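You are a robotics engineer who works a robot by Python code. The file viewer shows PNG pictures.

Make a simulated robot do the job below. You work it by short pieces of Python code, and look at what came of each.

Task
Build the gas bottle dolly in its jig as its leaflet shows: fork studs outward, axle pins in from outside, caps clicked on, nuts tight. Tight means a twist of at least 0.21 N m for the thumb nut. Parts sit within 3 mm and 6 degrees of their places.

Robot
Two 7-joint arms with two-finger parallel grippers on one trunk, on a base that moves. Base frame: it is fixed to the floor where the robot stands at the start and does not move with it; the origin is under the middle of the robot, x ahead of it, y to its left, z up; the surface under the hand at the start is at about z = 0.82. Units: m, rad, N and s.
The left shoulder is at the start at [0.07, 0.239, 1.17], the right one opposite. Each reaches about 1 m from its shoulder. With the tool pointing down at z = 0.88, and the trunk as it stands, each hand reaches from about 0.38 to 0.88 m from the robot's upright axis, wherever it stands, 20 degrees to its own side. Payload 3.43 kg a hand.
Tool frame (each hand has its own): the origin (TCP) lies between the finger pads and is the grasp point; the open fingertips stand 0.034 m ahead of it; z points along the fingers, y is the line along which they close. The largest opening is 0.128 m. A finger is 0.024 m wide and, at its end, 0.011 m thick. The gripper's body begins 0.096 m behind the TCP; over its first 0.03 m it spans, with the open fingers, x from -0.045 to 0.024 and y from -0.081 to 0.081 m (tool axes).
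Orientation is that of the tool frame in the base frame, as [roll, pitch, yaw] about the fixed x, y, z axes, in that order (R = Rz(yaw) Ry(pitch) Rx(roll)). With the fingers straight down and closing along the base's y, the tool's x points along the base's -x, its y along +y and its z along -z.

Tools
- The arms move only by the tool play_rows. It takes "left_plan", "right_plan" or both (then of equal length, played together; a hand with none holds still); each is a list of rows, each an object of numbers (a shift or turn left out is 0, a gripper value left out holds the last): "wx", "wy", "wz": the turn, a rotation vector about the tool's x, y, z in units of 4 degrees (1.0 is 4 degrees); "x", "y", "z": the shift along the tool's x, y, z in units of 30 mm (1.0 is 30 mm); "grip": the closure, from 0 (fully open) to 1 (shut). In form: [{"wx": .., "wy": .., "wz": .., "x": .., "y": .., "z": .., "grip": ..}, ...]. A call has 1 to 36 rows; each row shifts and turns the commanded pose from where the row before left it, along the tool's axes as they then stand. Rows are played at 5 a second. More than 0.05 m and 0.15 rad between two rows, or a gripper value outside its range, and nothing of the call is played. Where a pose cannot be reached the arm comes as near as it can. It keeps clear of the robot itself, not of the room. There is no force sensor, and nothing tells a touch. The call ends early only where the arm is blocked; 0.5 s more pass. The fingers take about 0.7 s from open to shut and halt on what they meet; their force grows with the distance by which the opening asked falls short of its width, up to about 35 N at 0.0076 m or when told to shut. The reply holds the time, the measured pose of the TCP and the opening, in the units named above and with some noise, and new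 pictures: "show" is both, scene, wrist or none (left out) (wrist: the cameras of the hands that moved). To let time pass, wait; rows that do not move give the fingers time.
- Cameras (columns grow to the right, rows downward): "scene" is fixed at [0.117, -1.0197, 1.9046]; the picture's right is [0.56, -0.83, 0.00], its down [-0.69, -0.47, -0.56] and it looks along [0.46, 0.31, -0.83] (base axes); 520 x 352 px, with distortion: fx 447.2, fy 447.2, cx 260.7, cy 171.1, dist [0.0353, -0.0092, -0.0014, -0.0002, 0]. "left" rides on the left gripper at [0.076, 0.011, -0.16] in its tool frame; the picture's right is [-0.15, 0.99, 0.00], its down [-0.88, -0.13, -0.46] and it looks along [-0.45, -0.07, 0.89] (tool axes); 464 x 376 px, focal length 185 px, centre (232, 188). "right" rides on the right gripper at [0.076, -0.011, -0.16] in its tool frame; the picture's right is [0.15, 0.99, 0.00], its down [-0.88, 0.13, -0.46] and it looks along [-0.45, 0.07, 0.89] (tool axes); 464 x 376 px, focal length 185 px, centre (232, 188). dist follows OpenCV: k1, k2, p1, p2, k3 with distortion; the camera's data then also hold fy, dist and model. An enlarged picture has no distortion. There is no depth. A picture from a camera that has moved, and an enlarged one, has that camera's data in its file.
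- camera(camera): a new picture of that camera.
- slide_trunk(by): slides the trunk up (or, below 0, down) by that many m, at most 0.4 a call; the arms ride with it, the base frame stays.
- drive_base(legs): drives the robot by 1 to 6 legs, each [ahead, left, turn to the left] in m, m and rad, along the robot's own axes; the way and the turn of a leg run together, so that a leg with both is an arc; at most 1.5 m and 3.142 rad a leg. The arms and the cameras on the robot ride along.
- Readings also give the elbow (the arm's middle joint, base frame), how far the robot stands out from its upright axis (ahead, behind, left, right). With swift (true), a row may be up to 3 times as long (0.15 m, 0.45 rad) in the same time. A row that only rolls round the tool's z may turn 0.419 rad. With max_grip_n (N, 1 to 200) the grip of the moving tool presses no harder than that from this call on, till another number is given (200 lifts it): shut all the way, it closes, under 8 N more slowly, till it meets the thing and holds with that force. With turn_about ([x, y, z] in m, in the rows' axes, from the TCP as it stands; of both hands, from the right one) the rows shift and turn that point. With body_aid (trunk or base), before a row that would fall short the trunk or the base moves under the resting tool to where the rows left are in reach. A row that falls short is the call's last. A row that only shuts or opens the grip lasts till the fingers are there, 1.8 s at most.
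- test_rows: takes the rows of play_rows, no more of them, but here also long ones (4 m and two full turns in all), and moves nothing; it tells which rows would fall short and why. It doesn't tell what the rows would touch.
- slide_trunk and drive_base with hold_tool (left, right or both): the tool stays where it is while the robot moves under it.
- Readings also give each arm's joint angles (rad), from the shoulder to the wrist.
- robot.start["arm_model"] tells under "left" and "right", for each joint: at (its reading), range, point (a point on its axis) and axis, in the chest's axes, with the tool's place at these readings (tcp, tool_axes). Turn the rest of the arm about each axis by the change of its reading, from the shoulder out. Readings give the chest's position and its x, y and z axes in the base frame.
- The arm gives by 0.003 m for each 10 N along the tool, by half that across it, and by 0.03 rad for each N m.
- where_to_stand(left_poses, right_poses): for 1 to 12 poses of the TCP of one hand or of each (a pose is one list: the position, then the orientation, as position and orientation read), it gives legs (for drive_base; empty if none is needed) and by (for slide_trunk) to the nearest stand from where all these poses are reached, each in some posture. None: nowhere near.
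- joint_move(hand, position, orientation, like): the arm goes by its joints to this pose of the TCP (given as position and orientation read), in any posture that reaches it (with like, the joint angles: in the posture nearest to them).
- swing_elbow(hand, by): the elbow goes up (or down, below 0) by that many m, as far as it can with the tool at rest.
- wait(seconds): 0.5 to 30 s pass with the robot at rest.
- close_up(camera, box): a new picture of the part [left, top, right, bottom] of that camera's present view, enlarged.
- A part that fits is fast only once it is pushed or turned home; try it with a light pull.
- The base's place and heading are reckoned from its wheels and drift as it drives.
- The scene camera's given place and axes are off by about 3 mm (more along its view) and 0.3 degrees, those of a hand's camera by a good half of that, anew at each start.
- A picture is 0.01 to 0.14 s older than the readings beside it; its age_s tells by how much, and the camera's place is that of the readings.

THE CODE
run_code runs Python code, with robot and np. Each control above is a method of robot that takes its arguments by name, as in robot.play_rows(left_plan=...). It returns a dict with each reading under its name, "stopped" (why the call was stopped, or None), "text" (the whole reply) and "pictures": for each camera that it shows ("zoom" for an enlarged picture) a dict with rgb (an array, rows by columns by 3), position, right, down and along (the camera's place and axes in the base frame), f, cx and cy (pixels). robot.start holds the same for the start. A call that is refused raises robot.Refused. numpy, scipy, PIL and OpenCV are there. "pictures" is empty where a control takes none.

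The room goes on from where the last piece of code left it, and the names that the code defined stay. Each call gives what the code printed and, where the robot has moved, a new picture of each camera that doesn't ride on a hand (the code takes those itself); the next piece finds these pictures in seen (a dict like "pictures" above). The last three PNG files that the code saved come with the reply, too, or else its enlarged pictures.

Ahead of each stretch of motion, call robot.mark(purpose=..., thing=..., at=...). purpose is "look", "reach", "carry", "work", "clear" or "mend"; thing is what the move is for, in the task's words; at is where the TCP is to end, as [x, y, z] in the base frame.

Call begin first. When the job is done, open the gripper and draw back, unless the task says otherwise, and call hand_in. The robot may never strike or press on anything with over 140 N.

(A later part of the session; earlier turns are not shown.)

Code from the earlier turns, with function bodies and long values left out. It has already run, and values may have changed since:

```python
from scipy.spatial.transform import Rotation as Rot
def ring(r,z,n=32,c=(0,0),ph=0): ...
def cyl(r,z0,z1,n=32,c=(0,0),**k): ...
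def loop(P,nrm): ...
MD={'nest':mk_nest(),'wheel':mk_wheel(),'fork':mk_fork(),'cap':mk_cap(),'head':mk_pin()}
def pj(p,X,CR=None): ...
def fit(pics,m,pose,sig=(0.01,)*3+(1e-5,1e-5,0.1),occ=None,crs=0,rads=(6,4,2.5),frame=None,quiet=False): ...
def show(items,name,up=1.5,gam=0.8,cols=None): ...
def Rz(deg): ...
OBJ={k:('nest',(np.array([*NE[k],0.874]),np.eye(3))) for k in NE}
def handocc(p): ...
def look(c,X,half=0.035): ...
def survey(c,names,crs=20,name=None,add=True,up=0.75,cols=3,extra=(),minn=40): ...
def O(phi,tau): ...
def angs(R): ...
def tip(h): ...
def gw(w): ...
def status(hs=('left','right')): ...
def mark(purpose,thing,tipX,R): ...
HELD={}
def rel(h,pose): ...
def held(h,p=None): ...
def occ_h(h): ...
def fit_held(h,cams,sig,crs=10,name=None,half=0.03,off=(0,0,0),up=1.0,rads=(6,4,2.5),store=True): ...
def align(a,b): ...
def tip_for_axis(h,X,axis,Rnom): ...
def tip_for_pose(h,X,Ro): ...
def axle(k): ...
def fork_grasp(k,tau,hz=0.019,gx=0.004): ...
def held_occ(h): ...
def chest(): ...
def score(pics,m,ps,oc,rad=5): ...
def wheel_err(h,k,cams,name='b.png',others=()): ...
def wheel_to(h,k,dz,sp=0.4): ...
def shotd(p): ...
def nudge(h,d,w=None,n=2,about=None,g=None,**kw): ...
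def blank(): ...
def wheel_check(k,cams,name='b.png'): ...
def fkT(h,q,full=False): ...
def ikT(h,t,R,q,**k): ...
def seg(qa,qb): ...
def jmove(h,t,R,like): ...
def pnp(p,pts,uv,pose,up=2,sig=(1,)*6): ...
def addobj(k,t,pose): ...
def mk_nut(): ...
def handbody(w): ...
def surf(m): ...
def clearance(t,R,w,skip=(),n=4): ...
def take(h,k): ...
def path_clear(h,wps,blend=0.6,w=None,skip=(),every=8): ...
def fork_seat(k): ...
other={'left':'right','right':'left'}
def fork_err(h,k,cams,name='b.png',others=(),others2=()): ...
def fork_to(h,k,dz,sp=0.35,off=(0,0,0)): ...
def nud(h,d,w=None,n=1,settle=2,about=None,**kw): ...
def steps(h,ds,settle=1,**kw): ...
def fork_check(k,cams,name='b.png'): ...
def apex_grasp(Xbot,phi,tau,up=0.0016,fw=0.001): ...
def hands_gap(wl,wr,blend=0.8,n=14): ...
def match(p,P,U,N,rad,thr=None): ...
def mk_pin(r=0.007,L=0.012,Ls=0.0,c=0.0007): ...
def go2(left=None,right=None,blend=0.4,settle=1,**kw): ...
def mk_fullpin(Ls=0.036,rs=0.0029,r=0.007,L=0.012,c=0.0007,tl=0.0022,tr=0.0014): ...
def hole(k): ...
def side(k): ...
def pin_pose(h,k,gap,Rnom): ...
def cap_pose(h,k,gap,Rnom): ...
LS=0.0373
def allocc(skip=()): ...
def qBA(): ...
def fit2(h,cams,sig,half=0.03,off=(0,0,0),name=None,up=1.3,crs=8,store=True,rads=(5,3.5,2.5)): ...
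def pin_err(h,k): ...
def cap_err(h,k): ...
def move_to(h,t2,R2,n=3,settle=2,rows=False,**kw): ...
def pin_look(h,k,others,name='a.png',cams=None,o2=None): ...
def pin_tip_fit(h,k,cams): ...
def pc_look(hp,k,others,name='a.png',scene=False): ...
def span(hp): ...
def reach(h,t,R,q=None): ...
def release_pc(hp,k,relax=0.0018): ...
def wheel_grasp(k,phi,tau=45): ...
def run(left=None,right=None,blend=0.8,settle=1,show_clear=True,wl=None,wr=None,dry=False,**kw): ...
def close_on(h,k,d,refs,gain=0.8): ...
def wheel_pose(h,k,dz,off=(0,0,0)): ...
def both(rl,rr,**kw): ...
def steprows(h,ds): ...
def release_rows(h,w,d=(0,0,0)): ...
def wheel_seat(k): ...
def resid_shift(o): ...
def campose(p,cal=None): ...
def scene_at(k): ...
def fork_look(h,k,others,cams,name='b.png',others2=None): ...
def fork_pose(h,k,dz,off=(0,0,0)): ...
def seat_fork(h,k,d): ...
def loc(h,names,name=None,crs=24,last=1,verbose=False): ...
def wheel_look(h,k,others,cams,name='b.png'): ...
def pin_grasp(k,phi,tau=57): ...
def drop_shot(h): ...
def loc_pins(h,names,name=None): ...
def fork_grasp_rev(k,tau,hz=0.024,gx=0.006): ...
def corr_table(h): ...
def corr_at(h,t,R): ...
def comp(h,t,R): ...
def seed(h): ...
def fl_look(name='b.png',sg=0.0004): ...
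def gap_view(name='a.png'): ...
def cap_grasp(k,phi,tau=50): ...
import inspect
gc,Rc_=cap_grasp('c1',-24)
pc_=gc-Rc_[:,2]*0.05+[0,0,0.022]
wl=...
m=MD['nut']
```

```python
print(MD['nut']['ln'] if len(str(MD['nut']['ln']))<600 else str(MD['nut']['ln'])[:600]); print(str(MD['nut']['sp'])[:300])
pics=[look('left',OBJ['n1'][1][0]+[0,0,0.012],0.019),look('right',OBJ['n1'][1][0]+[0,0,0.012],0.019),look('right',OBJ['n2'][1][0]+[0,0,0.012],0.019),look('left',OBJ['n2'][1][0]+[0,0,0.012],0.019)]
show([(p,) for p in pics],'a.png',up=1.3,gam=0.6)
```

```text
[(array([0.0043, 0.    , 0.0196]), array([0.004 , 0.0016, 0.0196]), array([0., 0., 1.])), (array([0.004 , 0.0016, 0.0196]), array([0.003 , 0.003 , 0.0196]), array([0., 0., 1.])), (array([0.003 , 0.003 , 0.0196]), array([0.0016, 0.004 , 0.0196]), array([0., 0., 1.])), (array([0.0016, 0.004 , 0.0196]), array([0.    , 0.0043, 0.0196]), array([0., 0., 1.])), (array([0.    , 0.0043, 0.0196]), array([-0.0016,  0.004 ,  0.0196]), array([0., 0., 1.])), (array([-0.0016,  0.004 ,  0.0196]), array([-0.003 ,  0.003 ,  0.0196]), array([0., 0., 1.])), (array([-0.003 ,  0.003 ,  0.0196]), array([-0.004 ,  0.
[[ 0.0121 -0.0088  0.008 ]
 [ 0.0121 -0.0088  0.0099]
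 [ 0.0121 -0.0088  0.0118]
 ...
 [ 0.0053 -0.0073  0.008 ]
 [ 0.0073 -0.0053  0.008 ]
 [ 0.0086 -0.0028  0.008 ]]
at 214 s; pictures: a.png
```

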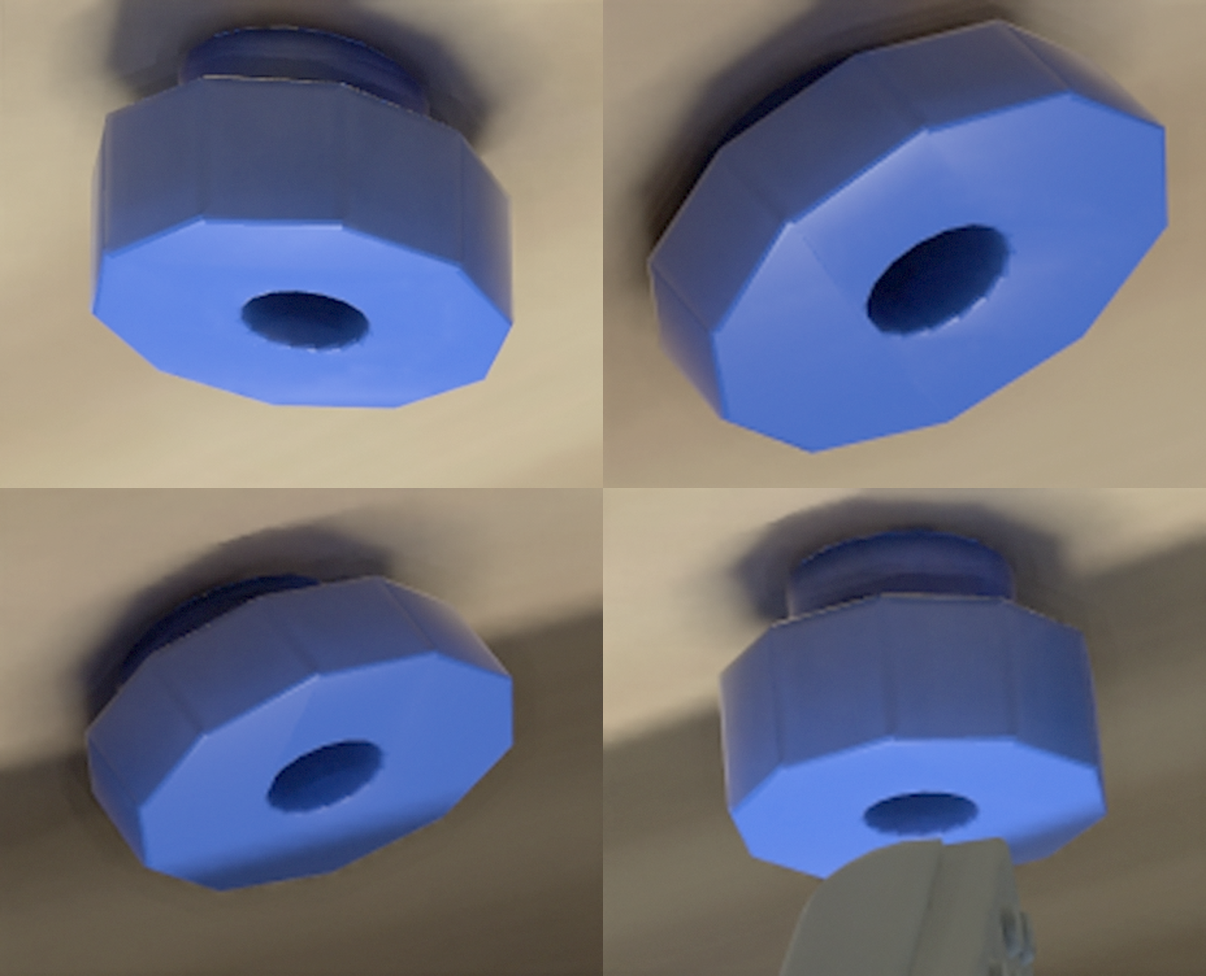

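```python
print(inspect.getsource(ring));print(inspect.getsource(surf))
import types
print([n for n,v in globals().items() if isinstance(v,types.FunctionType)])
def nutfit(k,cams,m=None,yaws=np.arange(-18,18,6),sz=0.002):
    m=m or MD['nut'];X,R=OBJ[k][1];pics=[look(c,X+[0,0,0.012],0.022) for c in cams];oc=allocc(('left','right'))
    oc=lambda p:handocc(p);best=None
    for y in yaws:
        ps,ob=fit(pics,m,(X,Rz(y)@R),sig=(0.003,0.003,sz,1e-5,1e-5,0.1),occ=oc,crs=20,quiet=True,frame=np.eye(3))
        r=np.concatenate([((pj(p,P@ps[1].T+ps[0])-Q)*N).sum(1) for p,P,Q,N in ob]);sc=(np.abs(r)<0.8).sum()
        if best is None or sc>best[0]:best=(sc,np.median(np.abs(r)),ps,pics)
    return best
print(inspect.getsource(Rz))
for k in ['n1','n2']:
  for c in ['left','right']:
    b=nutfit(k,[c]);print(k,c,b[0],round(b[1],2),np.round(b[2][0],4),np.round(np.degrees(Rot.from_matrix(b[2][1]).as_rotvec()),1))
b=nutfit('n1',['left']);b2=nutfit('n1',['right']);show([(b[3][0],[(MD['nut'],b[2])]),(b2[3][0],[(MD['nut'],b2[2])])],'a.png',up=1.3,gam=0.6)
```

```text
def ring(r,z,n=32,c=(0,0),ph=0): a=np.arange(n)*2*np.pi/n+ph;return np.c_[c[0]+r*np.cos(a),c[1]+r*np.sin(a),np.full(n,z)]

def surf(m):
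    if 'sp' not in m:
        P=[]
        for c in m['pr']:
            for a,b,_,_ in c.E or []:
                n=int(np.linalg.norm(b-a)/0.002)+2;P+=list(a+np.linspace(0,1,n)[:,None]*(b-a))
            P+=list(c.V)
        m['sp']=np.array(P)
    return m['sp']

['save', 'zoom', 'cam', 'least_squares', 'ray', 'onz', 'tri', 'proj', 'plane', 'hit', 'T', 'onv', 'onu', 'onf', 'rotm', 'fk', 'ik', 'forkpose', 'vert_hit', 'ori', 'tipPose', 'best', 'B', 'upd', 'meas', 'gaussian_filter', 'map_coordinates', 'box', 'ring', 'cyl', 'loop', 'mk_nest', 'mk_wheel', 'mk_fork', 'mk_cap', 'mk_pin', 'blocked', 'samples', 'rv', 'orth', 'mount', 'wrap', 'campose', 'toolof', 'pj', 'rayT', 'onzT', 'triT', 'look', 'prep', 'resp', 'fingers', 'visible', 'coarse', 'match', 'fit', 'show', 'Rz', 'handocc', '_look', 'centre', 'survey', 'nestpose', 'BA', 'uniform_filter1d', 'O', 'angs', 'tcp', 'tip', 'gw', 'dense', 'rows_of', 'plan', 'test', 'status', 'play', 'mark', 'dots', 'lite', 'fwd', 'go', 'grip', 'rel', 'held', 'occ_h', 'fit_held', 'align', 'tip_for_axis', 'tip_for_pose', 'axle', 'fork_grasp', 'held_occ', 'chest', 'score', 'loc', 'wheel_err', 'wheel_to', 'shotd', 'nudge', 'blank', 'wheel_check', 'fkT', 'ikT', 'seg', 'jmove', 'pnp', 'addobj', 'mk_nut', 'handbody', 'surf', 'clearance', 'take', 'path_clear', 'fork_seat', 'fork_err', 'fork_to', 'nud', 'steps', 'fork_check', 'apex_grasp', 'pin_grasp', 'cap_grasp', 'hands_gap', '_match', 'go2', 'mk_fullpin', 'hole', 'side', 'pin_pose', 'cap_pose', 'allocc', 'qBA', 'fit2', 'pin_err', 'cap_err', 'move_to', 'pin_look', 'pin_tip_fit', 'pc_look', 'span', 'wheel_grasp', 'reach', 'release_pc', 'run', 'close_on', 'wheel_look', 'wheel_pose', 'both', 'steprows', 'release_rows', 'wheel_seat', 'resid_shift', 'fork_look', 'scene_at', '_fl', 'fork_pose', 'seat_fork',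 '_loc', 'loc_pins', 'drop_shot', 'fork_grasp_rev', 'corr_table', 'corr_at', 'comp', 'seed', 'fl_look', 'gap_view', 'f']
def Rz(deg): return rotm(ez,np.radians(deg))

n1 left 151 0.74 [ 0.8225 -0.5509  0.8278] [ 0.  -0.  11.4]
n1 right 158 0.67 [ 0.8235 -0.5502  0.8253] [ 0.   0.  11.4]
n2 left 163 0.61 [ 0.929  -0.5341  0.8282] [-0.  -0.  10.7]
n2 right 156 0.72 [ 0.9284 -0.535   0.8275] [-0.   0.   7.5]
at 214 s; pictures: a.png
```

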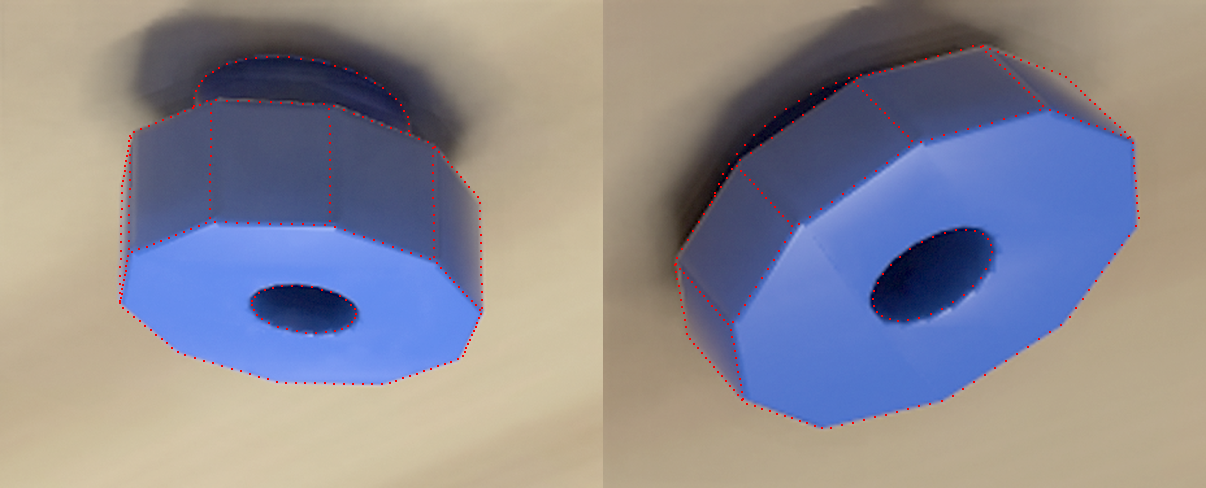

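```python
def mk_nut(R=0.015,z0=0.008,z1=0.0195,rb=0.009,rh=0.0043):
    return dict(pr=[cyl(R,z0,z1,10),cyl(rb,0,z0,32)],ln=loop(ring(rh,z1+0.0001,16),(0,0,1)))
PN={k:look('left',OBJ[k][1][0]+[0,0,0.012],0.022) for k in('n1','n2')}
par=np.array([0.0147,0.008,0.0195,0.009,0.0043]);PS={'n1':(np.array([0.8222,-0.5508,0.829]),Rz(11.4)),'n2':(np.array([0.9281,-0.5344,0.829]),Rz(10.5))}
def sc(par):
    m=mk_nut(*par);tot=0
    for k,p in PN.items():
        ps,ob=fit([p],m,PS[k],sig=(0.003,0.003,1e-5,1e-5,1e-5,0.05),occ=lambda p:handocc(p),crs=10,quiet=True,frame=np.eye(3))
        r=np.concatenate([((pj(p,P@ps[1].T+ps[0])-Q)*N).sum(1) for p,P,Q,N in ob]);tot+=np.exp(-(r/0.8)**2).sum();PS2[k]=ps
    return tot
PS2={};s0=sc(par)
for it in range(3):
    for i in range(5):
        for d in(0.0003/(it+1),-0.0003/(it+1)):
            while True:
                q=par.copy();q[i]+=d;s=sc(q)
                if s>s0:par,s0=q,s
                else:break
print(par,s0);sc(par);print({k:(v[0],np.degrees(Rot.from_matrix(v[1]).as_rotvec())) for k,v in PS2.items()})
show([(PN[k],[(mk_nut(*par),PS2[k])]) for k in PN],'a.png',up=1.3,gam=0.6)
```

```text
[0.0147 0.0085 0.0201 0.0088 0.0044] 288.17674877399406
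{'n1': (array([ 0.8206, -0.5483,  0.829 ]), array([ 0.   , -0.   , 11.445])), 'n2': (array([ 0.926 , -0.5322,  0.829 ]), array([-0.    , -0.    , 10.7853]))}
at 214 s; pictures: a.png
```

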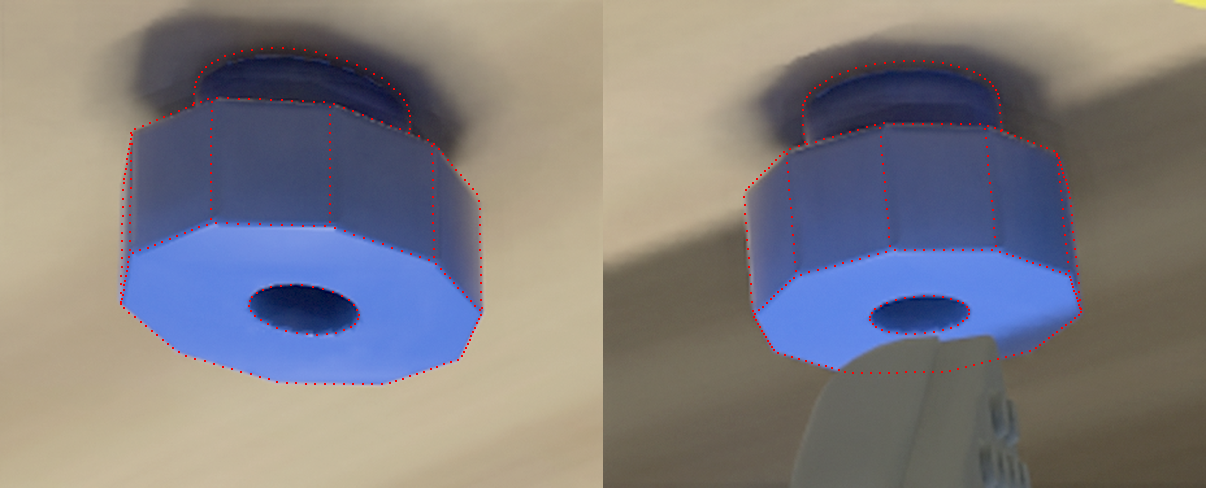

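```python
MD['nut']=mk_nut(0.0148,0.0076,0.0193,0.0089,0.0044)
for k,c in(('n1','left'),('n2','left'),('n3','right'),('n4','right')):
    b=nutfit(k,[c],sz=1e-5);print(k,c,b[0],round(b[1],2),np.round(b[2][0],4),np.round(np.degrees(Rot.from_matrix(b[2][1]).as_rotvec()),1));OBJ[k]=('nut',b[2])
gc,Rc_=cap_grasp('c1',-24)
go2([(gc-Rc_[:,2]*0.02+[0,0,0.006],Rc_,0.028,0.5),(gc+[0,0,0.001],Rc_,0.028,0.25)],None,settle=2)
loc('left',['c1','c4'],name='a.png');gc,Rc_=cap_grasp('c1',-24);t,R=tip('left');print('to go',np.round((gc-t)*1e3,1),'tool',np.round(R.T@(gc-t)*1e3,1))
```

```text
n1 left 208 0.49 [ 0.8214 -0.5495  0.829 ] [-0.   0.   7.7]
n2 left 162 0.71 [ 0.9276 -0.5332  0.829 ] [-0.  -0.  10.9]
n3 right 194 0.5 [ 1.0118 -0.6192  0.829 ] [ -0.  -0. -11.]
n4 right 148 0.76 [ 1.015  -0.4916  0.829 ] [-0.  -0.  -1.5]
left tip [ 0.9088 -0.4881  0.8427] [-24.19  50.36  -0.24] open 0.0284 q [ 1.44  0.29 -1.79  1.54 -2.59  0.93 -1.77] elb [ 0.62 -0.09  1.1 ]
  loc left [('c1', 67), ('c4', 65)] [-3.5  3.3 -0.  -0.2  0.4 -1. ] 
to go [-1.2  0.4 -2.3] tool [ 2.5 -0.1  0.5]
at 215 s; pictures: scene, a.png
```

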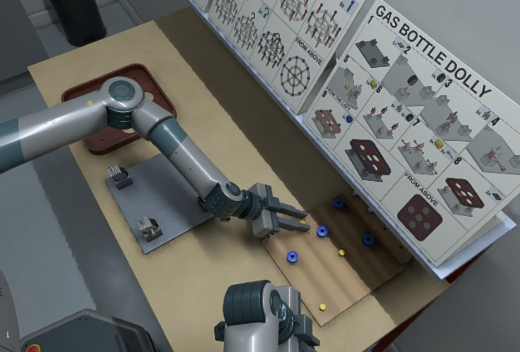

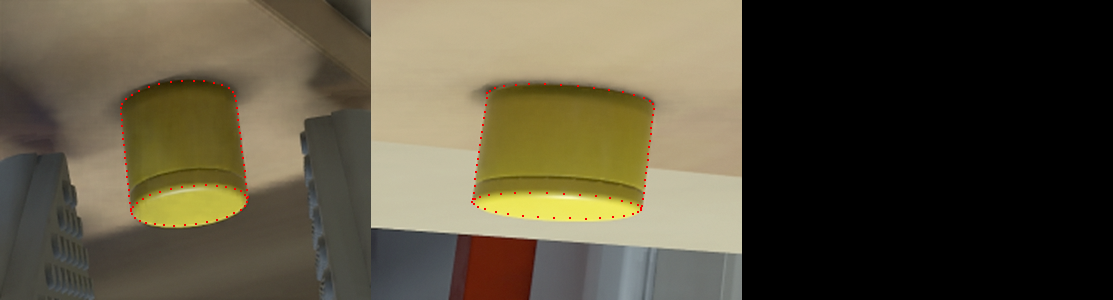

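```python
close_on('left','c1',gc-t,['c4'],gain=0.7)
k_,m_,r_=HELD['left'];HELD['left']=(k_,MD['hcap'],r_)
fit2('left',['left'],(0.001,0.001,0.001,0.03,0.03,0.03),half=0.018,off=(0,0,-0.006),name='a.png')
print(np.round(HELD['left'][2][0]*1e3,1), angs(tip('left')[1]))
for h,f,gap,Rn in(('right',pin_pose,0.02,O(-90,-33)),('left',cap_pose,0.04,O(90,-40))):
    t,R=f(h,'FR',gap,Rn);print(h,np.round(t,4),angs(R),clearance(t,R,0.0135,n=3))
```

```text
loc left [('c4', 63)] [-0.9  0.1 -0.1  0.   0.1 -0.3] 
opening 0.0133
  fit n [49] med px 1.06
  held c1 shift(tool,mm) [-0.43 -0.72 -0.24] turn(tool,deg) [-0.44 -0.07  0.52]
[ 5.2  1.9 -9.8] [-24.27  50.25  -0.14]
right [ 0.717  -0.3754  0.8705] [-89.9  -32.31   0.  ] [(38.7, 'FR', 0), (42.1, 'FFR', 0), (43.6, 'WFR', 0)]
left [ 0.7192 -0.2312  0.8661] [ 90.88 -39.82  -0.  ] [(7.7, 'FFL', 5), (28.3, 'FR', 0), (28.8, 'WFL', 5)]
at 216 s; pictures: scene, a.png
```

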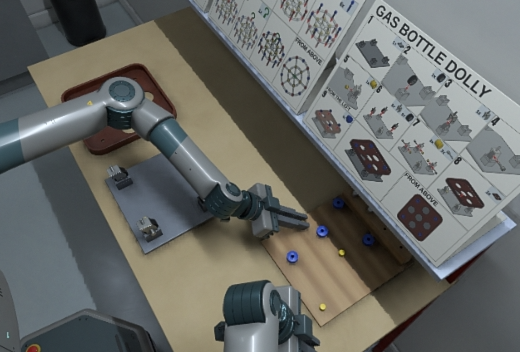

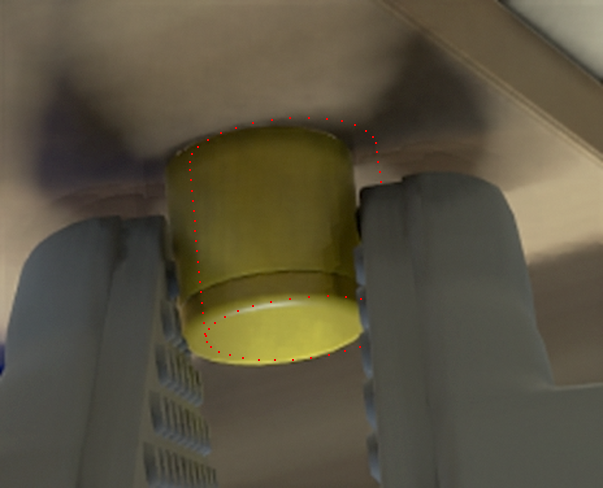

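```python
drop_shot('left');seed('left');qBA() if False else None
k_,m_,(x_,R_)=HELD['left'];x_=x_.copy();x_[1]=0;HELD['left']=(k_,m_,(x_,R_))
fit2('left',['left'],(0.001,0.0005,0.001,0.02,0.02,0.02),half=0.018,off=(0,0,-0.006),name='a.png',crs=16)
print(np.round(HELD['left'][2][0]*1e3,1), angs(tip('left')[1]),held('left')[0])
for gap in(0,0.01,0.016,0.02,0.025,0.03):
    t,R=cap_pose('left','FR',gap,O(90,-40));print(gap,np.round(t,4),angs(R),clearance(t,R,0.0135,n=3))
```

```text
fit n [55] med px 0.88
  held c1 shift(tool,mm) [-0.03  0.13 -0.01] turn(tool,deg) [ 0.22  0.05 -0.27]
[ 5.2  0.1 -9.8] [-24.26  50.26  -0.14] [ 0.8959 -0.4831  0.843 ]
0 [ 0.7174 -0.2713  0.8661] [ 90.54 -39.77  -0.  ] [(1.5, 'FFR', 0), (2.8, 'FR', 0), (5.0, 'WFR', 2)]
0.01 [ 0.7174 -0.2613  0.8661] [ 90.54 -39.77  -0.  ] [(8.8, 'FFR', 0), (9.2, 'FR', 0), (12.2, 'WFR', 2)]
0.016 [ 0.7174 -0.2553  0.8661] [ 90.54 -39.77  -0.  ] [(12.7, 'FFR', 0), (13.0, 'FR', 0), (16.6, 'WFR', 2)]
0.02 [ 0.7174 -0.2513  0.8661] [ 90.54 -39.77  -0.  ] [(15.6, 'FR', 0), (15.7, 'FFR', 0), (18.2, 'FFL', 5)]
0.025 [ 0.7174 -0.2463  0.8661] [ 90.54 -39.77  -0.  ] [(14.3, 'FFL', 5), (18.8, 'FR', 0), (19.6, 'FFR', 0)]
0.03 [ 0.7174 -0.2413  0.8661] [ 90.54 -39.77  -0.  ] [(10.5, 'FFL', 5), (22.0, 'FR', 0), (23.0, 'FFR', 0)]
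at 216 s; pictures: a.png
```

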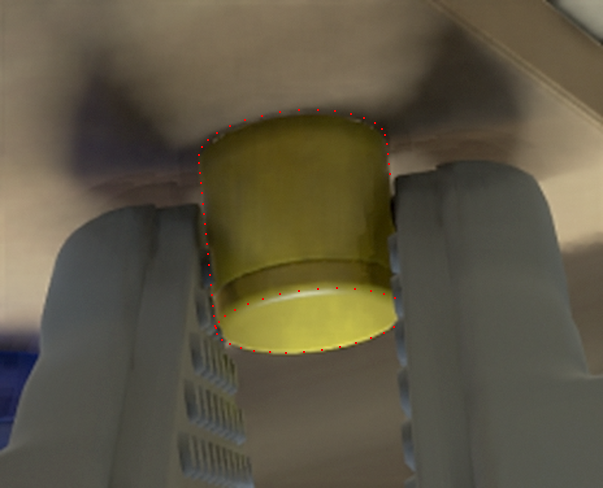

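```python
tl,Rl=tip('left');tr,Rr=tip('right')
hc,Rhc=cap_pose('left','FR',0.022,O(90,-40));hp,Rhp=pin_pose('right','FR',0.02,O(-90,-33))
wl=[(tl+[-0.004,0.002,0.035],Rl,None,0.5),(np.array([0.86,-0.45,0.95]),O(-18,42),None,0.9),(np.array([0.79,-0.34,1.03]),O(30,10),None),(np.array([0.725,-0.245,1.0]),O(82,-32),None),(comp('left',hc+[0,0.003,0.065],Rhc),Rhc,None,0.55)]
wr=[(tr,Rr,None,0.003),(np.array([0.70,-0.66,1.01]),O(-55,5),None,0.8),(np.array([0.71,-0.50,0.98]),O(-82,-25),None,0.8),(comp('right',hp+[0,-0.025,0.045],Rhp),Rhp,None,0.55)]
run(wl,wr,dry=True,wl=0.0135,wr=0.0125)
```

```text
left: 13:n22/36n2 17:n22/37n2 42:n20/45n2 59:FFR6/75n2 80:n12/99n1 94:shelf5/98FFR 80:shelf5/80FFR 73:FFR0/89FFR 66:shelf4/93FFR 63:shelf4/94FFR 58:shelf4/90FFR 62:shelf4/86FFR 69:shelf4/82FFR 82:shelf4/77FFR 71:FFR0/57FFR 46:FFR0/38FFR 36:FFR0/31FFR
right: 133:shelf4/142c4 133:shelf4/142c4 133:shelf4/142c4 133:shelf4/142c4 133:shelf4/142c4 132:shelf4/140c4 126:shelf4/132c4 117:shelf4/137c4 111:shelf4/141c4 104:shelf4/135n1 102:shelf4/133n1 103:shelf4/131n1 96:n10/128n1 105:n11/112FR 93:FFR0/79FR 65:FFR0/53FFR 59:FFR0/44FFR
gap [214, 208, 183, 177, 174, 151, 122, 114, 128, 157, 193, 184, 149, 140]
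test 26 rows: every row is in reach
at 216 s; pictures: scene
```

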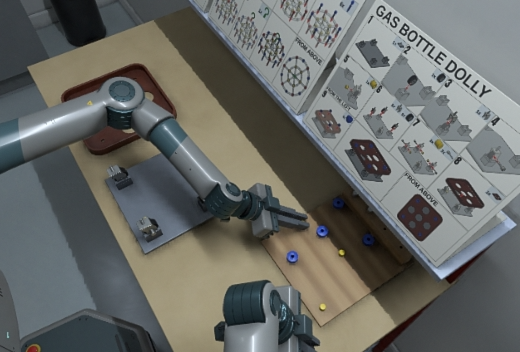

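```python
mark('carry','axle pin and cap',hp,Rhp)
run(wl,wr,show_clear=False)
loc('left',['FR','NR'],name='a.png');loc('right',['FR','NR','FL'],name='b.png');status()
```

```text
gap [214, 208, 183, 177, 174, 151, 122, 114, 128, 157, 193, 184, 149, 140]
test 26 rows: every row is in reach
left tip [ 0.7159 -0.242   0.9307] [ 90.53 -39.45  -0.01] open 0.0133 q [ 1.38  1.01 -1.38  1.86 -1.22  1.08 -0.73] elb [0.48 0.18 1.12]
right tip [ 0.7145 -0.3972  0.916 ] [-89.57 -32.14  -0.15] open 0.0124 q [ 1.58  0.48 -1.64  1.68 -1.28  1.01 -0.58] elb [ 0.53 -0.82  1.17]
  loc left [('FR', 80), ('NR', 178)] [-1.4 -2.  -0.1 -0.7  0.2 -0.2] 
  loc right [('FR', 138), ('NR', 133)] [-0.8  2.2 -1.8  0.2 -0.7  1.4] 
left tip [ 0.7145 -0.2442  0.9307] [ 90.52 -39.49   0.  ] open 0.0133 q [ 1.38  1.01 -1.38  1.86 -1.22  1.08 -0.73] elb [0.48 0.18 1.12]
right tip [ 0.7154 -0.3961  0.9135] [-89.57 -32.21  -0.08] open 0.0124 q [ 1.58  0.48 -1.64  1.68 -1.28  1.01 -0.58] elb [ 0.53 -0.82  1.17]
at 223 s; pictures: scene, a.png, b.png
```

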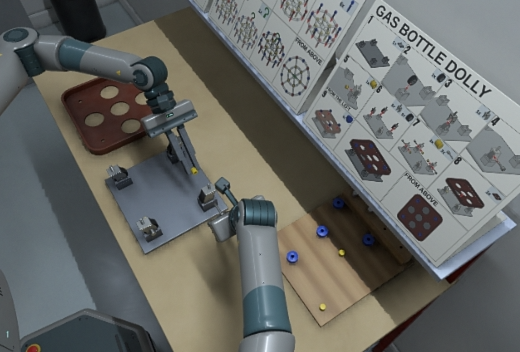

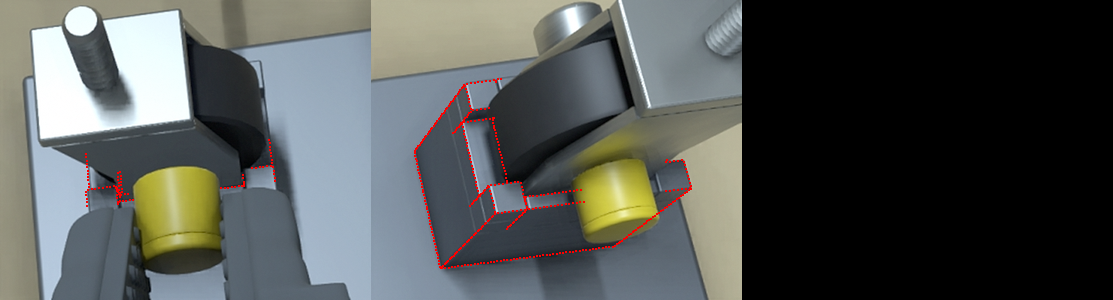

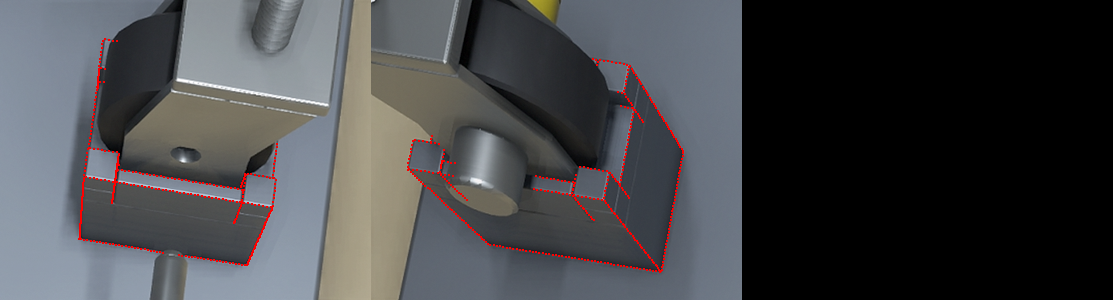

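```python
fork_check('FR',['left','right'],name=None)
fit2('right',['right','left'],(0.0005,0.0003,0.0005,0.02,0.02,0.02),half=0.036,off=(0,0,-0.016))
hc,Rhc=cap_pose('left','FR',0.021,O(90,-40));hp,Rhp=pin_pose('right','FR',0.006,O(-90,-33))
mark('carry','axle pin and cap',hp,Rhp)
go2([(hc+[0,0.001,0.025],Rhc,None,0.5),(hc+[0,0,0.002],Rhc,None,0.25)],[(hp+[0,-0.015,0.008],Rhp,None,0.5),(hp,Rhp,None,0.2)],settle=2)
e=pin_look('right','FR',['NR'],name='a.png');cap_err('left','FR')
```

```text
fit n [394, 400] med px 0.78
fork FR - seat [-0.17  0.24  0.15] [-0.48 -0.19 -0.16]
  fit n [134, 124] med px 0.49
  held p3 shift(tool,mm) [-0.32 -0.14 -0.48] turn(tool,deg) [ 0.    0.1  -0.04]
left tip [ 0.7174 -0.2517  0.8686] [ 90.55 -39.5    0.1 ] open 0.0133 q [ 1.28  0.99 -1.4   1.83 -1.28  1.   -0.78] elb [0.49 0.17 1.1 ]
right tip [ 0.7174 -0.3601  0.871 ] [-90.03 -32.12  -0.1 ] open 0.0124 q [ 1.52  0.41 -1.67  1.64 -1.35  0.95 -0.53] elb [ 0.54 -0.8   1.15]
  loc right [('FR', 123), ('NR', 122)] [-0.1  1.1  0.2  0.2 -0.3  1.4] 
  loc left [('FR', 176), ('NR', 159)] [-0.2 -1.1  0.6 -0.4 -0.1 -1. ] 
  fit n [139, 88] med px 0.51
  held p3 shift(tool,mm) [-0.    0.07 -0.13] turn(tool,deg) [-0.04  0.02  0.05]
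pin tip - hole: u 0.71 z 2.28 gap 6.33 | head u 0.65 z 2.33
cap mouth - hole: u 0.83 z 2.60 gap 20.46 | tilt deg u -0.0 z 0.3
at 224 s; pictures: scene, a.png
```

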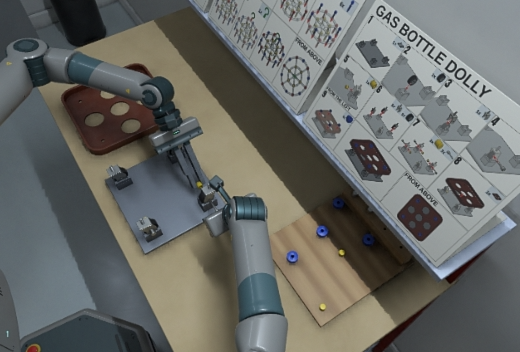

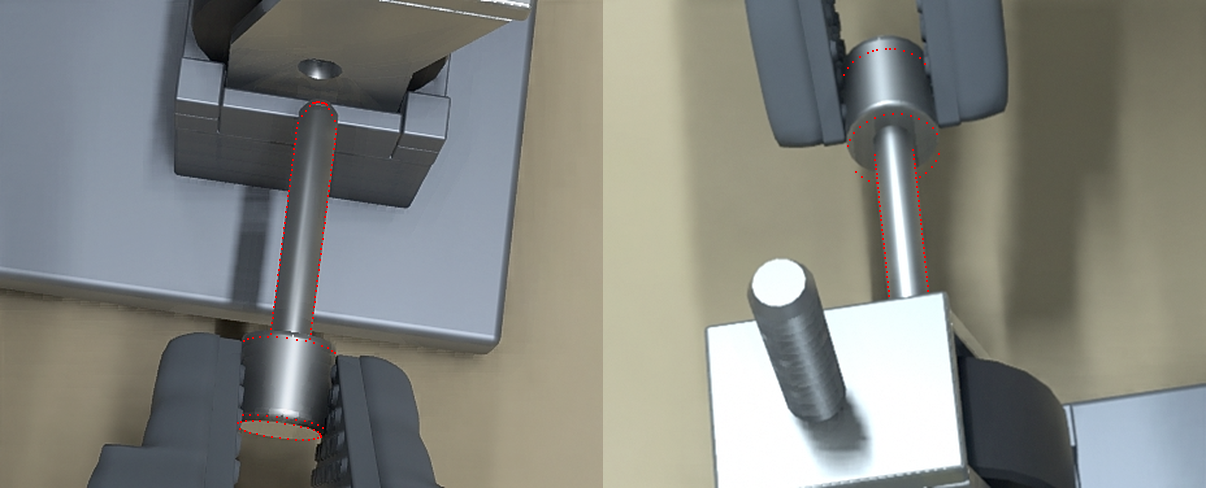

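```python
print(np.round(HELD['right'][2][0]*1e3,2))
fork_check('FR',['left'],name=None);fork_check('FR',['right'],name=None);fork_check('FR',['left','right'],name='b.png')
ps=fit2('right',['right','left'],(0.002,0.001,0.002,0.02,0.02,0.02),half=0.036,off=(0,0,-0.016),name='a.png',store=False,crs=16,rads=(12,8,5,3))
print(ps[0],held('right')[0])
```

```text
[11.82  0.3  -0.55]
  fit n [395] med px 0.39
fork FR - seat [ 0.08 -0.99 -2.75] [ 0.78  0.24 -0.16]
  fit n [420] med px 0.60
fork FR - seat [-0.43  1.33 -2.14] [-0.76  0.61 -0.  ]
  fit n [366, 402] med px 0.53
fork FR - seat [0.25 0.53 0.64] [ 0.05 -0.39 -0.32]
  fit n [142, 98] med px 0.48
  held p3 shift(tool,mm) [ 0.57 -0.12 -1.45] turn(tool,deg) [-0.08 -0.28  0.06]
[ 0.7182 -0.3518  0.8812] [ 0.7183 -0.3515  0.8797]
at 224 s; pictures: b.png, a.png
```

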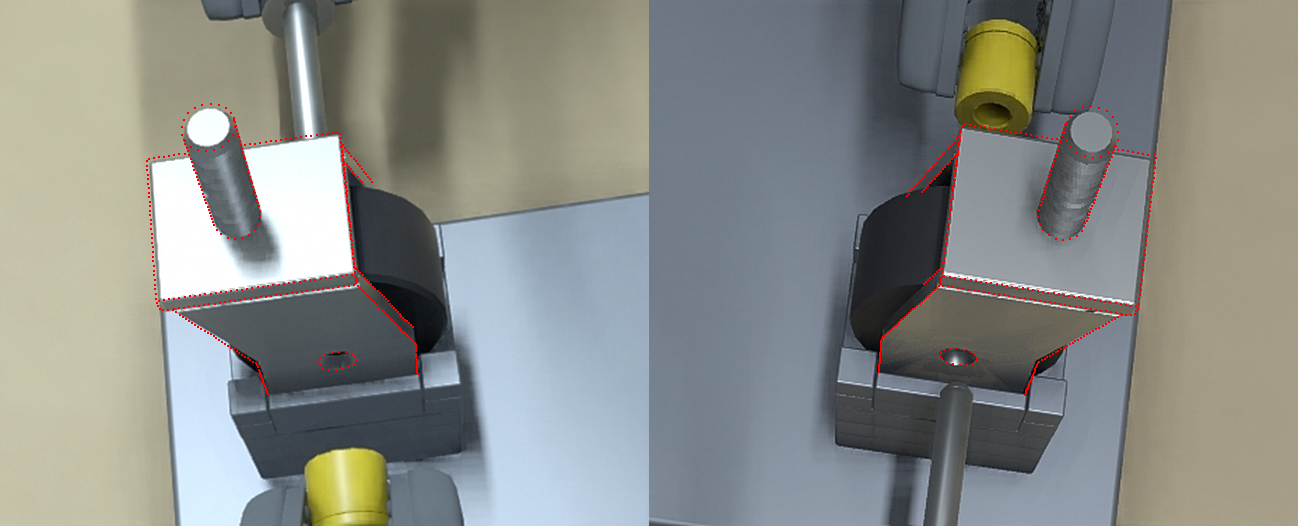

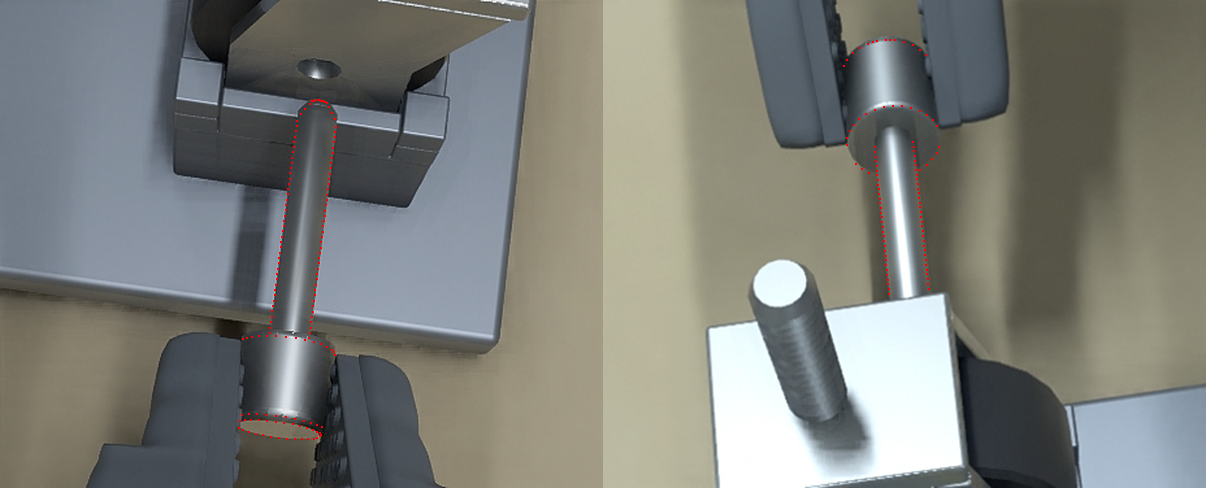

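```python
k_,m_,_=HELD['right'];HELD['right']=(k_,m_,rel('right',ps))
e=pin_err('right','FR')
hp,Rhp=pin_pose('right','FR',0.0025,O(-90,-33));hc,Rhc=cap_pose('left','FR',0.021,O(90,-40))
move_to('right',hp,Rhp,n=2,settle=2,quiet=True)
def pin_st(h,k,others,name='a.png',o2=None):
    loc(h,[k]+others);loc(other[h],[k]+(o2 or others));fork_check(k,['left','right'],name=None)
    fit2(h,[h,other[h]],(0.001,0.0005,0.001,0.01,0.015,0.01),half=0.036,off=(0,0,-0.016),name=name,crs=12,rads=(10,6,4,2.5))
    return pin_err(h,k)
e=pin_st('right','FR',['NR'])
```

```text
pin tip - hole: u 0.28 z 3.16 gap 6.78 | head u 0.16 z 3.39
  loc right [('FR', 121), ('NR', 124)] [-0.2  0.9  0.6  0.  -0.5  0.9] 
  loc left [('FR', 175), ('NR', 166)] [-0.3 -0.9  0.7 -0.4 -0.4 -0.8] 
  fit n [386, 414] med px 0.58
fork FR - seat [0.   0.48 0.02] [-0.27 -0.1  -0.15]
  fit n [143, 88] med px 0.46
  held p3 shift(tool,mm) [ 0.04  0.02 -0.02] turn(tool,deg) [ 0.03 -0.17 -0.07]
pin tip - hole: u 0.81 z -0.23 gap 2.55 | head u 0.73 z -0.22
at 226 s; pictures: scene, a.png
```

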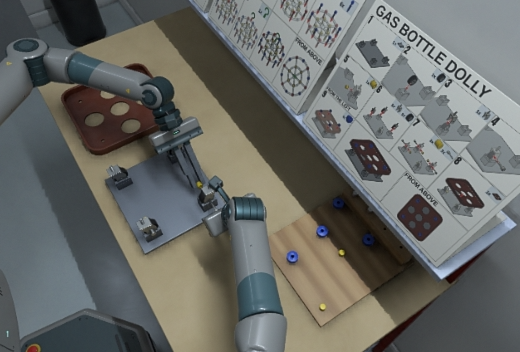

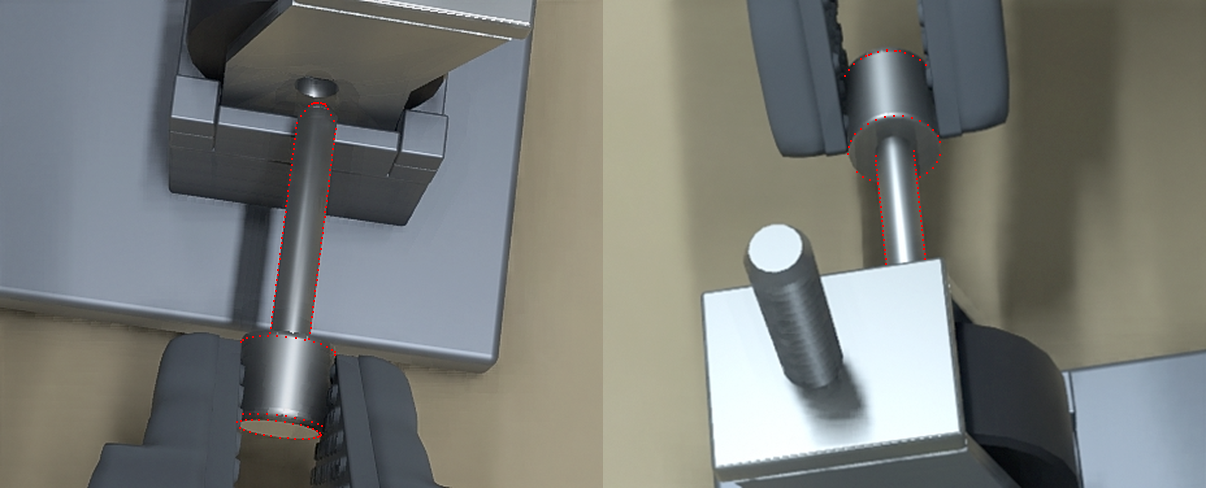

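```python
mark('work','axle pin',*pin_pose('right','FR',-LS,O(-90,-33)))
steps('right',[(-0.8,1,0.3),(0,1.5,0),(0,2.5,0),(0,3,0),(0,3,0),(0,3,0)],settle=1,quiet=True)
e=pin_st('right','FR',['NR'])
```

```text
loc right [('FR', 127), ('NR', 122)] [ 0.2  0.8  0.2  0.4 -0.3  0.1] 
  loc left [('FR', 168), ('NR', 167)] [-0.2 -0.9  0.7 -0.7 -0.1 -0.4] 
  fit n [384, 409] med px 0.58
fork FR - seat [-0.06  0.54  0.59] [-0.1  -0.24 -1.05]
  fit n [107, 57] med px 0.52
  held p3 shift(tool,mm) [-0.09  0.01  0.27] turn(tool,deg) [-0.01  0.    0.01]
pin tip - hole: u -0.59 z -0.30 gap -10.51 | head u -0.75 z -0.17
at 227 s; pictures: scene, a.png
```

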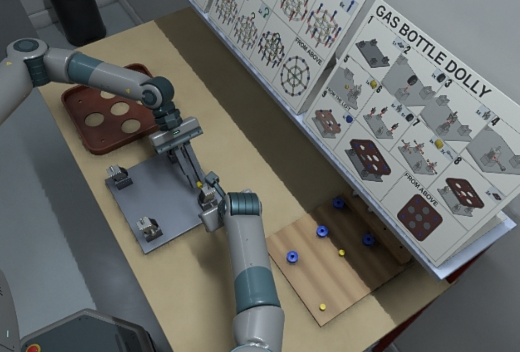

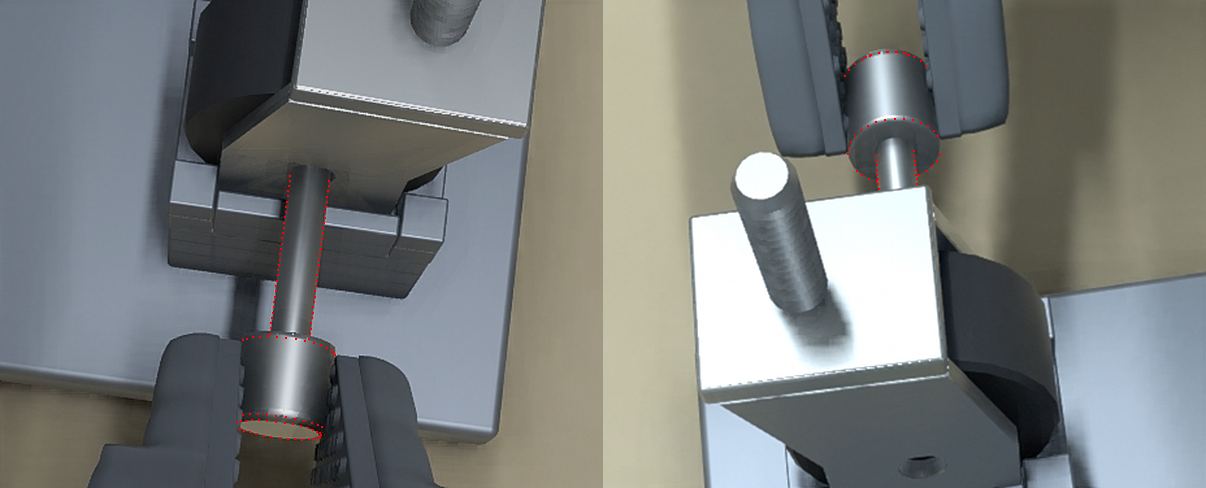

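```python
fit2('left',['left','right'],(0.0007,0.0003,0.0007,0.01,0.01,0.01),half=0.018,off=(0,0,-0.006),crs=12,rads=(10,6,4,2.5),name='b.png');cap_err('left','FR')
hc,Rhc=cap_pose('left','FR',0.019,O(90,-40))
both(move_to('left',hc,Rhc,n=3,settle=0,rows=True),steprows('right',[(0.5,3,0.1),(0,4,0),(0,4,0),(0,3,0),(0,3,0),(0,3,0),(0,3.5,0)])+[{}])
pc_look('right','FR',['NR'])
```

```text
fit n [55, 37] med px 0.66
  held c1 shift(tool,mm) [-0.49 -0.04  0.82] turn(tool,deg) [ 0.1   0.2  -0.13]
cap mouth - hole: u 0.96 z 1.61 gap 20.36 | tilt deg u -0.2 z 0.1
  loc right [('FR', 57), ('NR', 126)] [-1.3  1.4  0.1  0.5 -0.5  1.1] 
  loc left [('FR', 155), ('NR', 175)] [-1.  -0.6  1.1 -0.5  0.9  1.4] 
  fit n [398, 426] med px 0.63
fork FR - seat [-0.59  0.56  0.26] [-0.35 -0.1  -0.55]
  fit n [53] med px 0.77
  held p3 shift(tool,mm) [ 0.06 -0.04  0.02] turn(tool,deg) [ 0.01  0.02 -0.01]
pin tip - hole: u -0.16 z -1.45 gap -33.61 | head u -0.20 z -1.39
  fit n [56] med px 0.86
  held c1 shift(tool,mm) [ 0.   -0.03 -0.  ] turn(tool,deg) [ 0.02  0.04 -0.02]
cap mouth - hole: u 0.57 z 0.54 gap 19.81 | tilt deg u -0.2 z -0.0
at 229 s; pictures: scene, b.png, a.png
```

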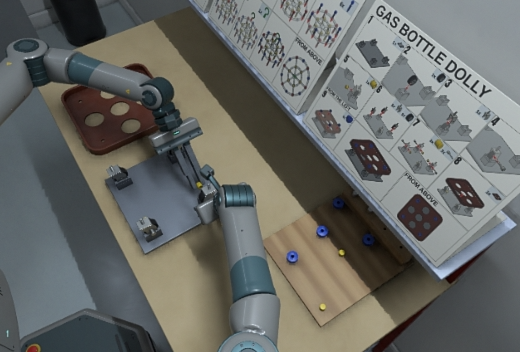

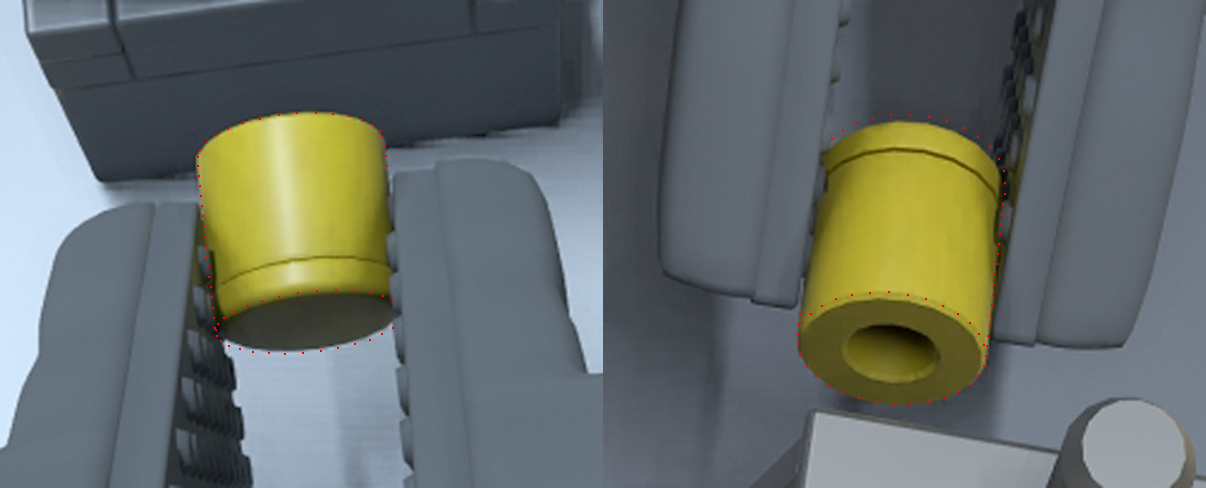

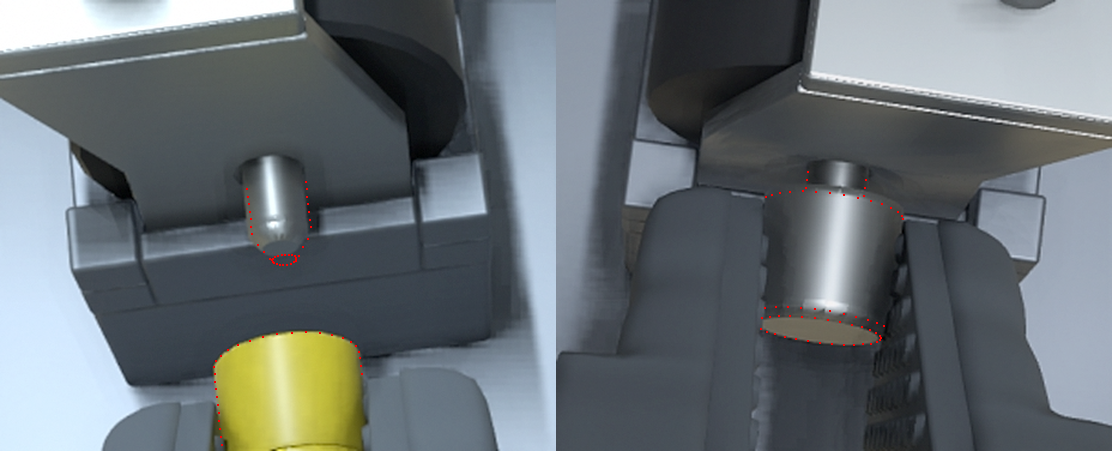

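```python
both(steprows('left',[(-0.5,-2,-0.3),(0,-2,0)]),steprows('right',[(0,2,0.4),(0,1.6,0)])+[{},{}])
def pc_st(hp,k,others,o2=None,name='a.png'):
    hc=other[hp]
    loc(hp,[k]+others);loc(hc,[k]+(o2 or others))
    fork_check(k,['left','right'],name=None)
    fit2(hp,[hp],(0.0003,0.0002,0.0003,0.005,0.005,0.005),half=0.02,off=(0,0,0.004));pin_err(hp,k)
    fit2(hc,[hc],(0.0003,0.0002,0.0003,0.005,0.005,0.005),half=0.018,off=(0,0,-0.006));cap_err(hc,k);span(hp)
    X=hole(k);s=side(k);pics=[look(hc,X+[0,-s*0.022,0],0.022),look(hp,X+[0,s*0.018,0],0.022)]
    if name:show([(p,[(MD['pin'],held(hp)),(MD['hcap'],held(hc))],allocc(('left','right'))) for p in pics],name,up=1.2)
    else:blank()
pc_st('right','FR',['NR'])
```

```text
loc right [('FR', 56), ('NR', 179)] [-1.5  0.1 -1.   0.3 -0.1  0.2] 
  loc left [('FR', 146), ('NR', 124)] [-1.7 -0.4  1.4 -0.5  0.1 -1. ] 
  fit n [384, 409] med px 0.72
fork FR - seat [-0.35  0.51  0.17] [-0.11 -0.16 -0.43]
  fit n [47] med px 0.66
  held p3 shift(tool,mm) [-0.06 -0.01 -0.03] turn(tool,deg) [-0.    0.03  0.  ]
pin tip - hole: u -0.16 z -0.49 gap -36.55 | head u -0.27 z -0.46
  fit n [56] med px 0.75
  held c1 shift(tool,mm) [ 0. -0.  0.] turn(tool,deg) [ 0.01  0.04 -0.01]
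cap mouth - hole: u -0.81 z 0.08 gap 16.36 | tilt deg u -0.3 z 0.0
head to cap mouth mm 42.31
at 230 s; pictures: scene, a.png
```

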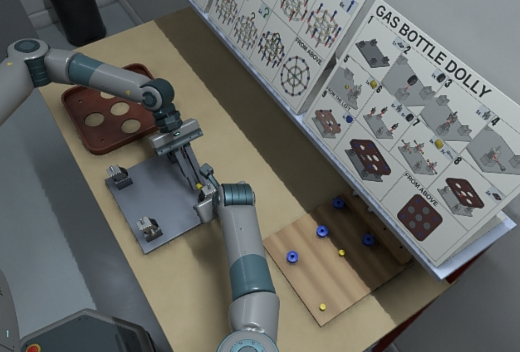

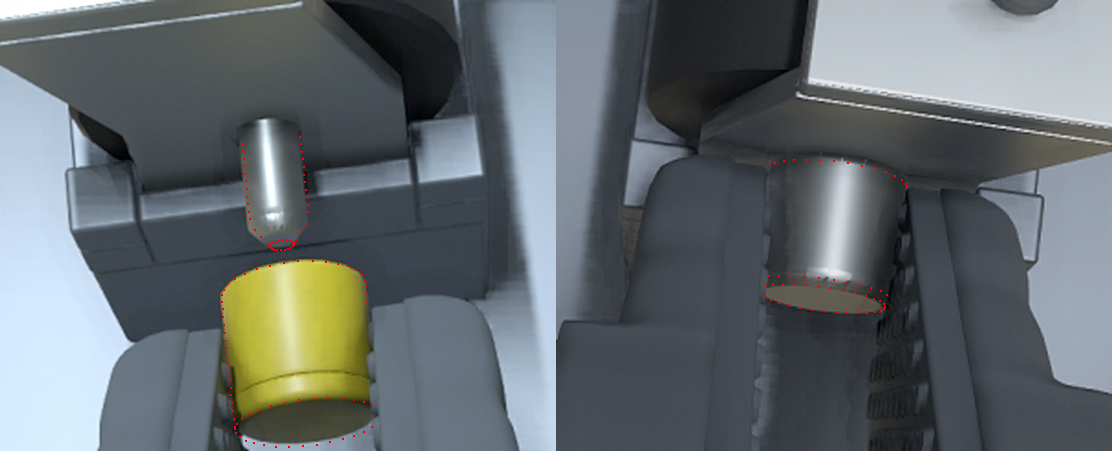

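```python
mark('work','cap',*cap_pose('left','FR',0.0,O(90,-40)))
steps('left',[(0.7,-2,-0.1),(0,-2,0),(0,-2.5,0),(0,-2.5,0),(0,-2.5,0),(0,-2.5,0)],settle=1,quiet=True)
pc_st('right','FR',['NR'])
```

```text
loc right [('FR', 78), ('NR', 122)] [-0.7  0.7  0.1  0.4  0.3 -0.3] 
  loc left [('FR', 96), ('NR', 170)] [-2.3 -1.1 -0.  -0.5  0.2  0.3] 
  fit n [365, 391] med px 0.85
fork FR - seat [-0.66  0.39 -0.01] [ 0.01 -0.07  0.12]
  fit n [47] med px 0.88
  held p3 shift(tool,mm) [ 0.03 -0.01  0.01] turn(tool,deg) [-0.    0.02  0.  ]
pin tip - hole: u 0.62 z -0.94 gap -36.72 | head u 0.44 z -0.85
  fit n [54] med px 0.61
  held c1 shift(tool,mm) [-0.06  0.03 -0.01] turn(tool,deg) [ 0.02  0.02 -0.03]
cap mouth - hole: u 1.11 z -0.36 gap 2.40 | tilt deg u -0.2 z 0.0
head to cap mouth mm 28.19
at 231 s; pictures: scene, a.png
```

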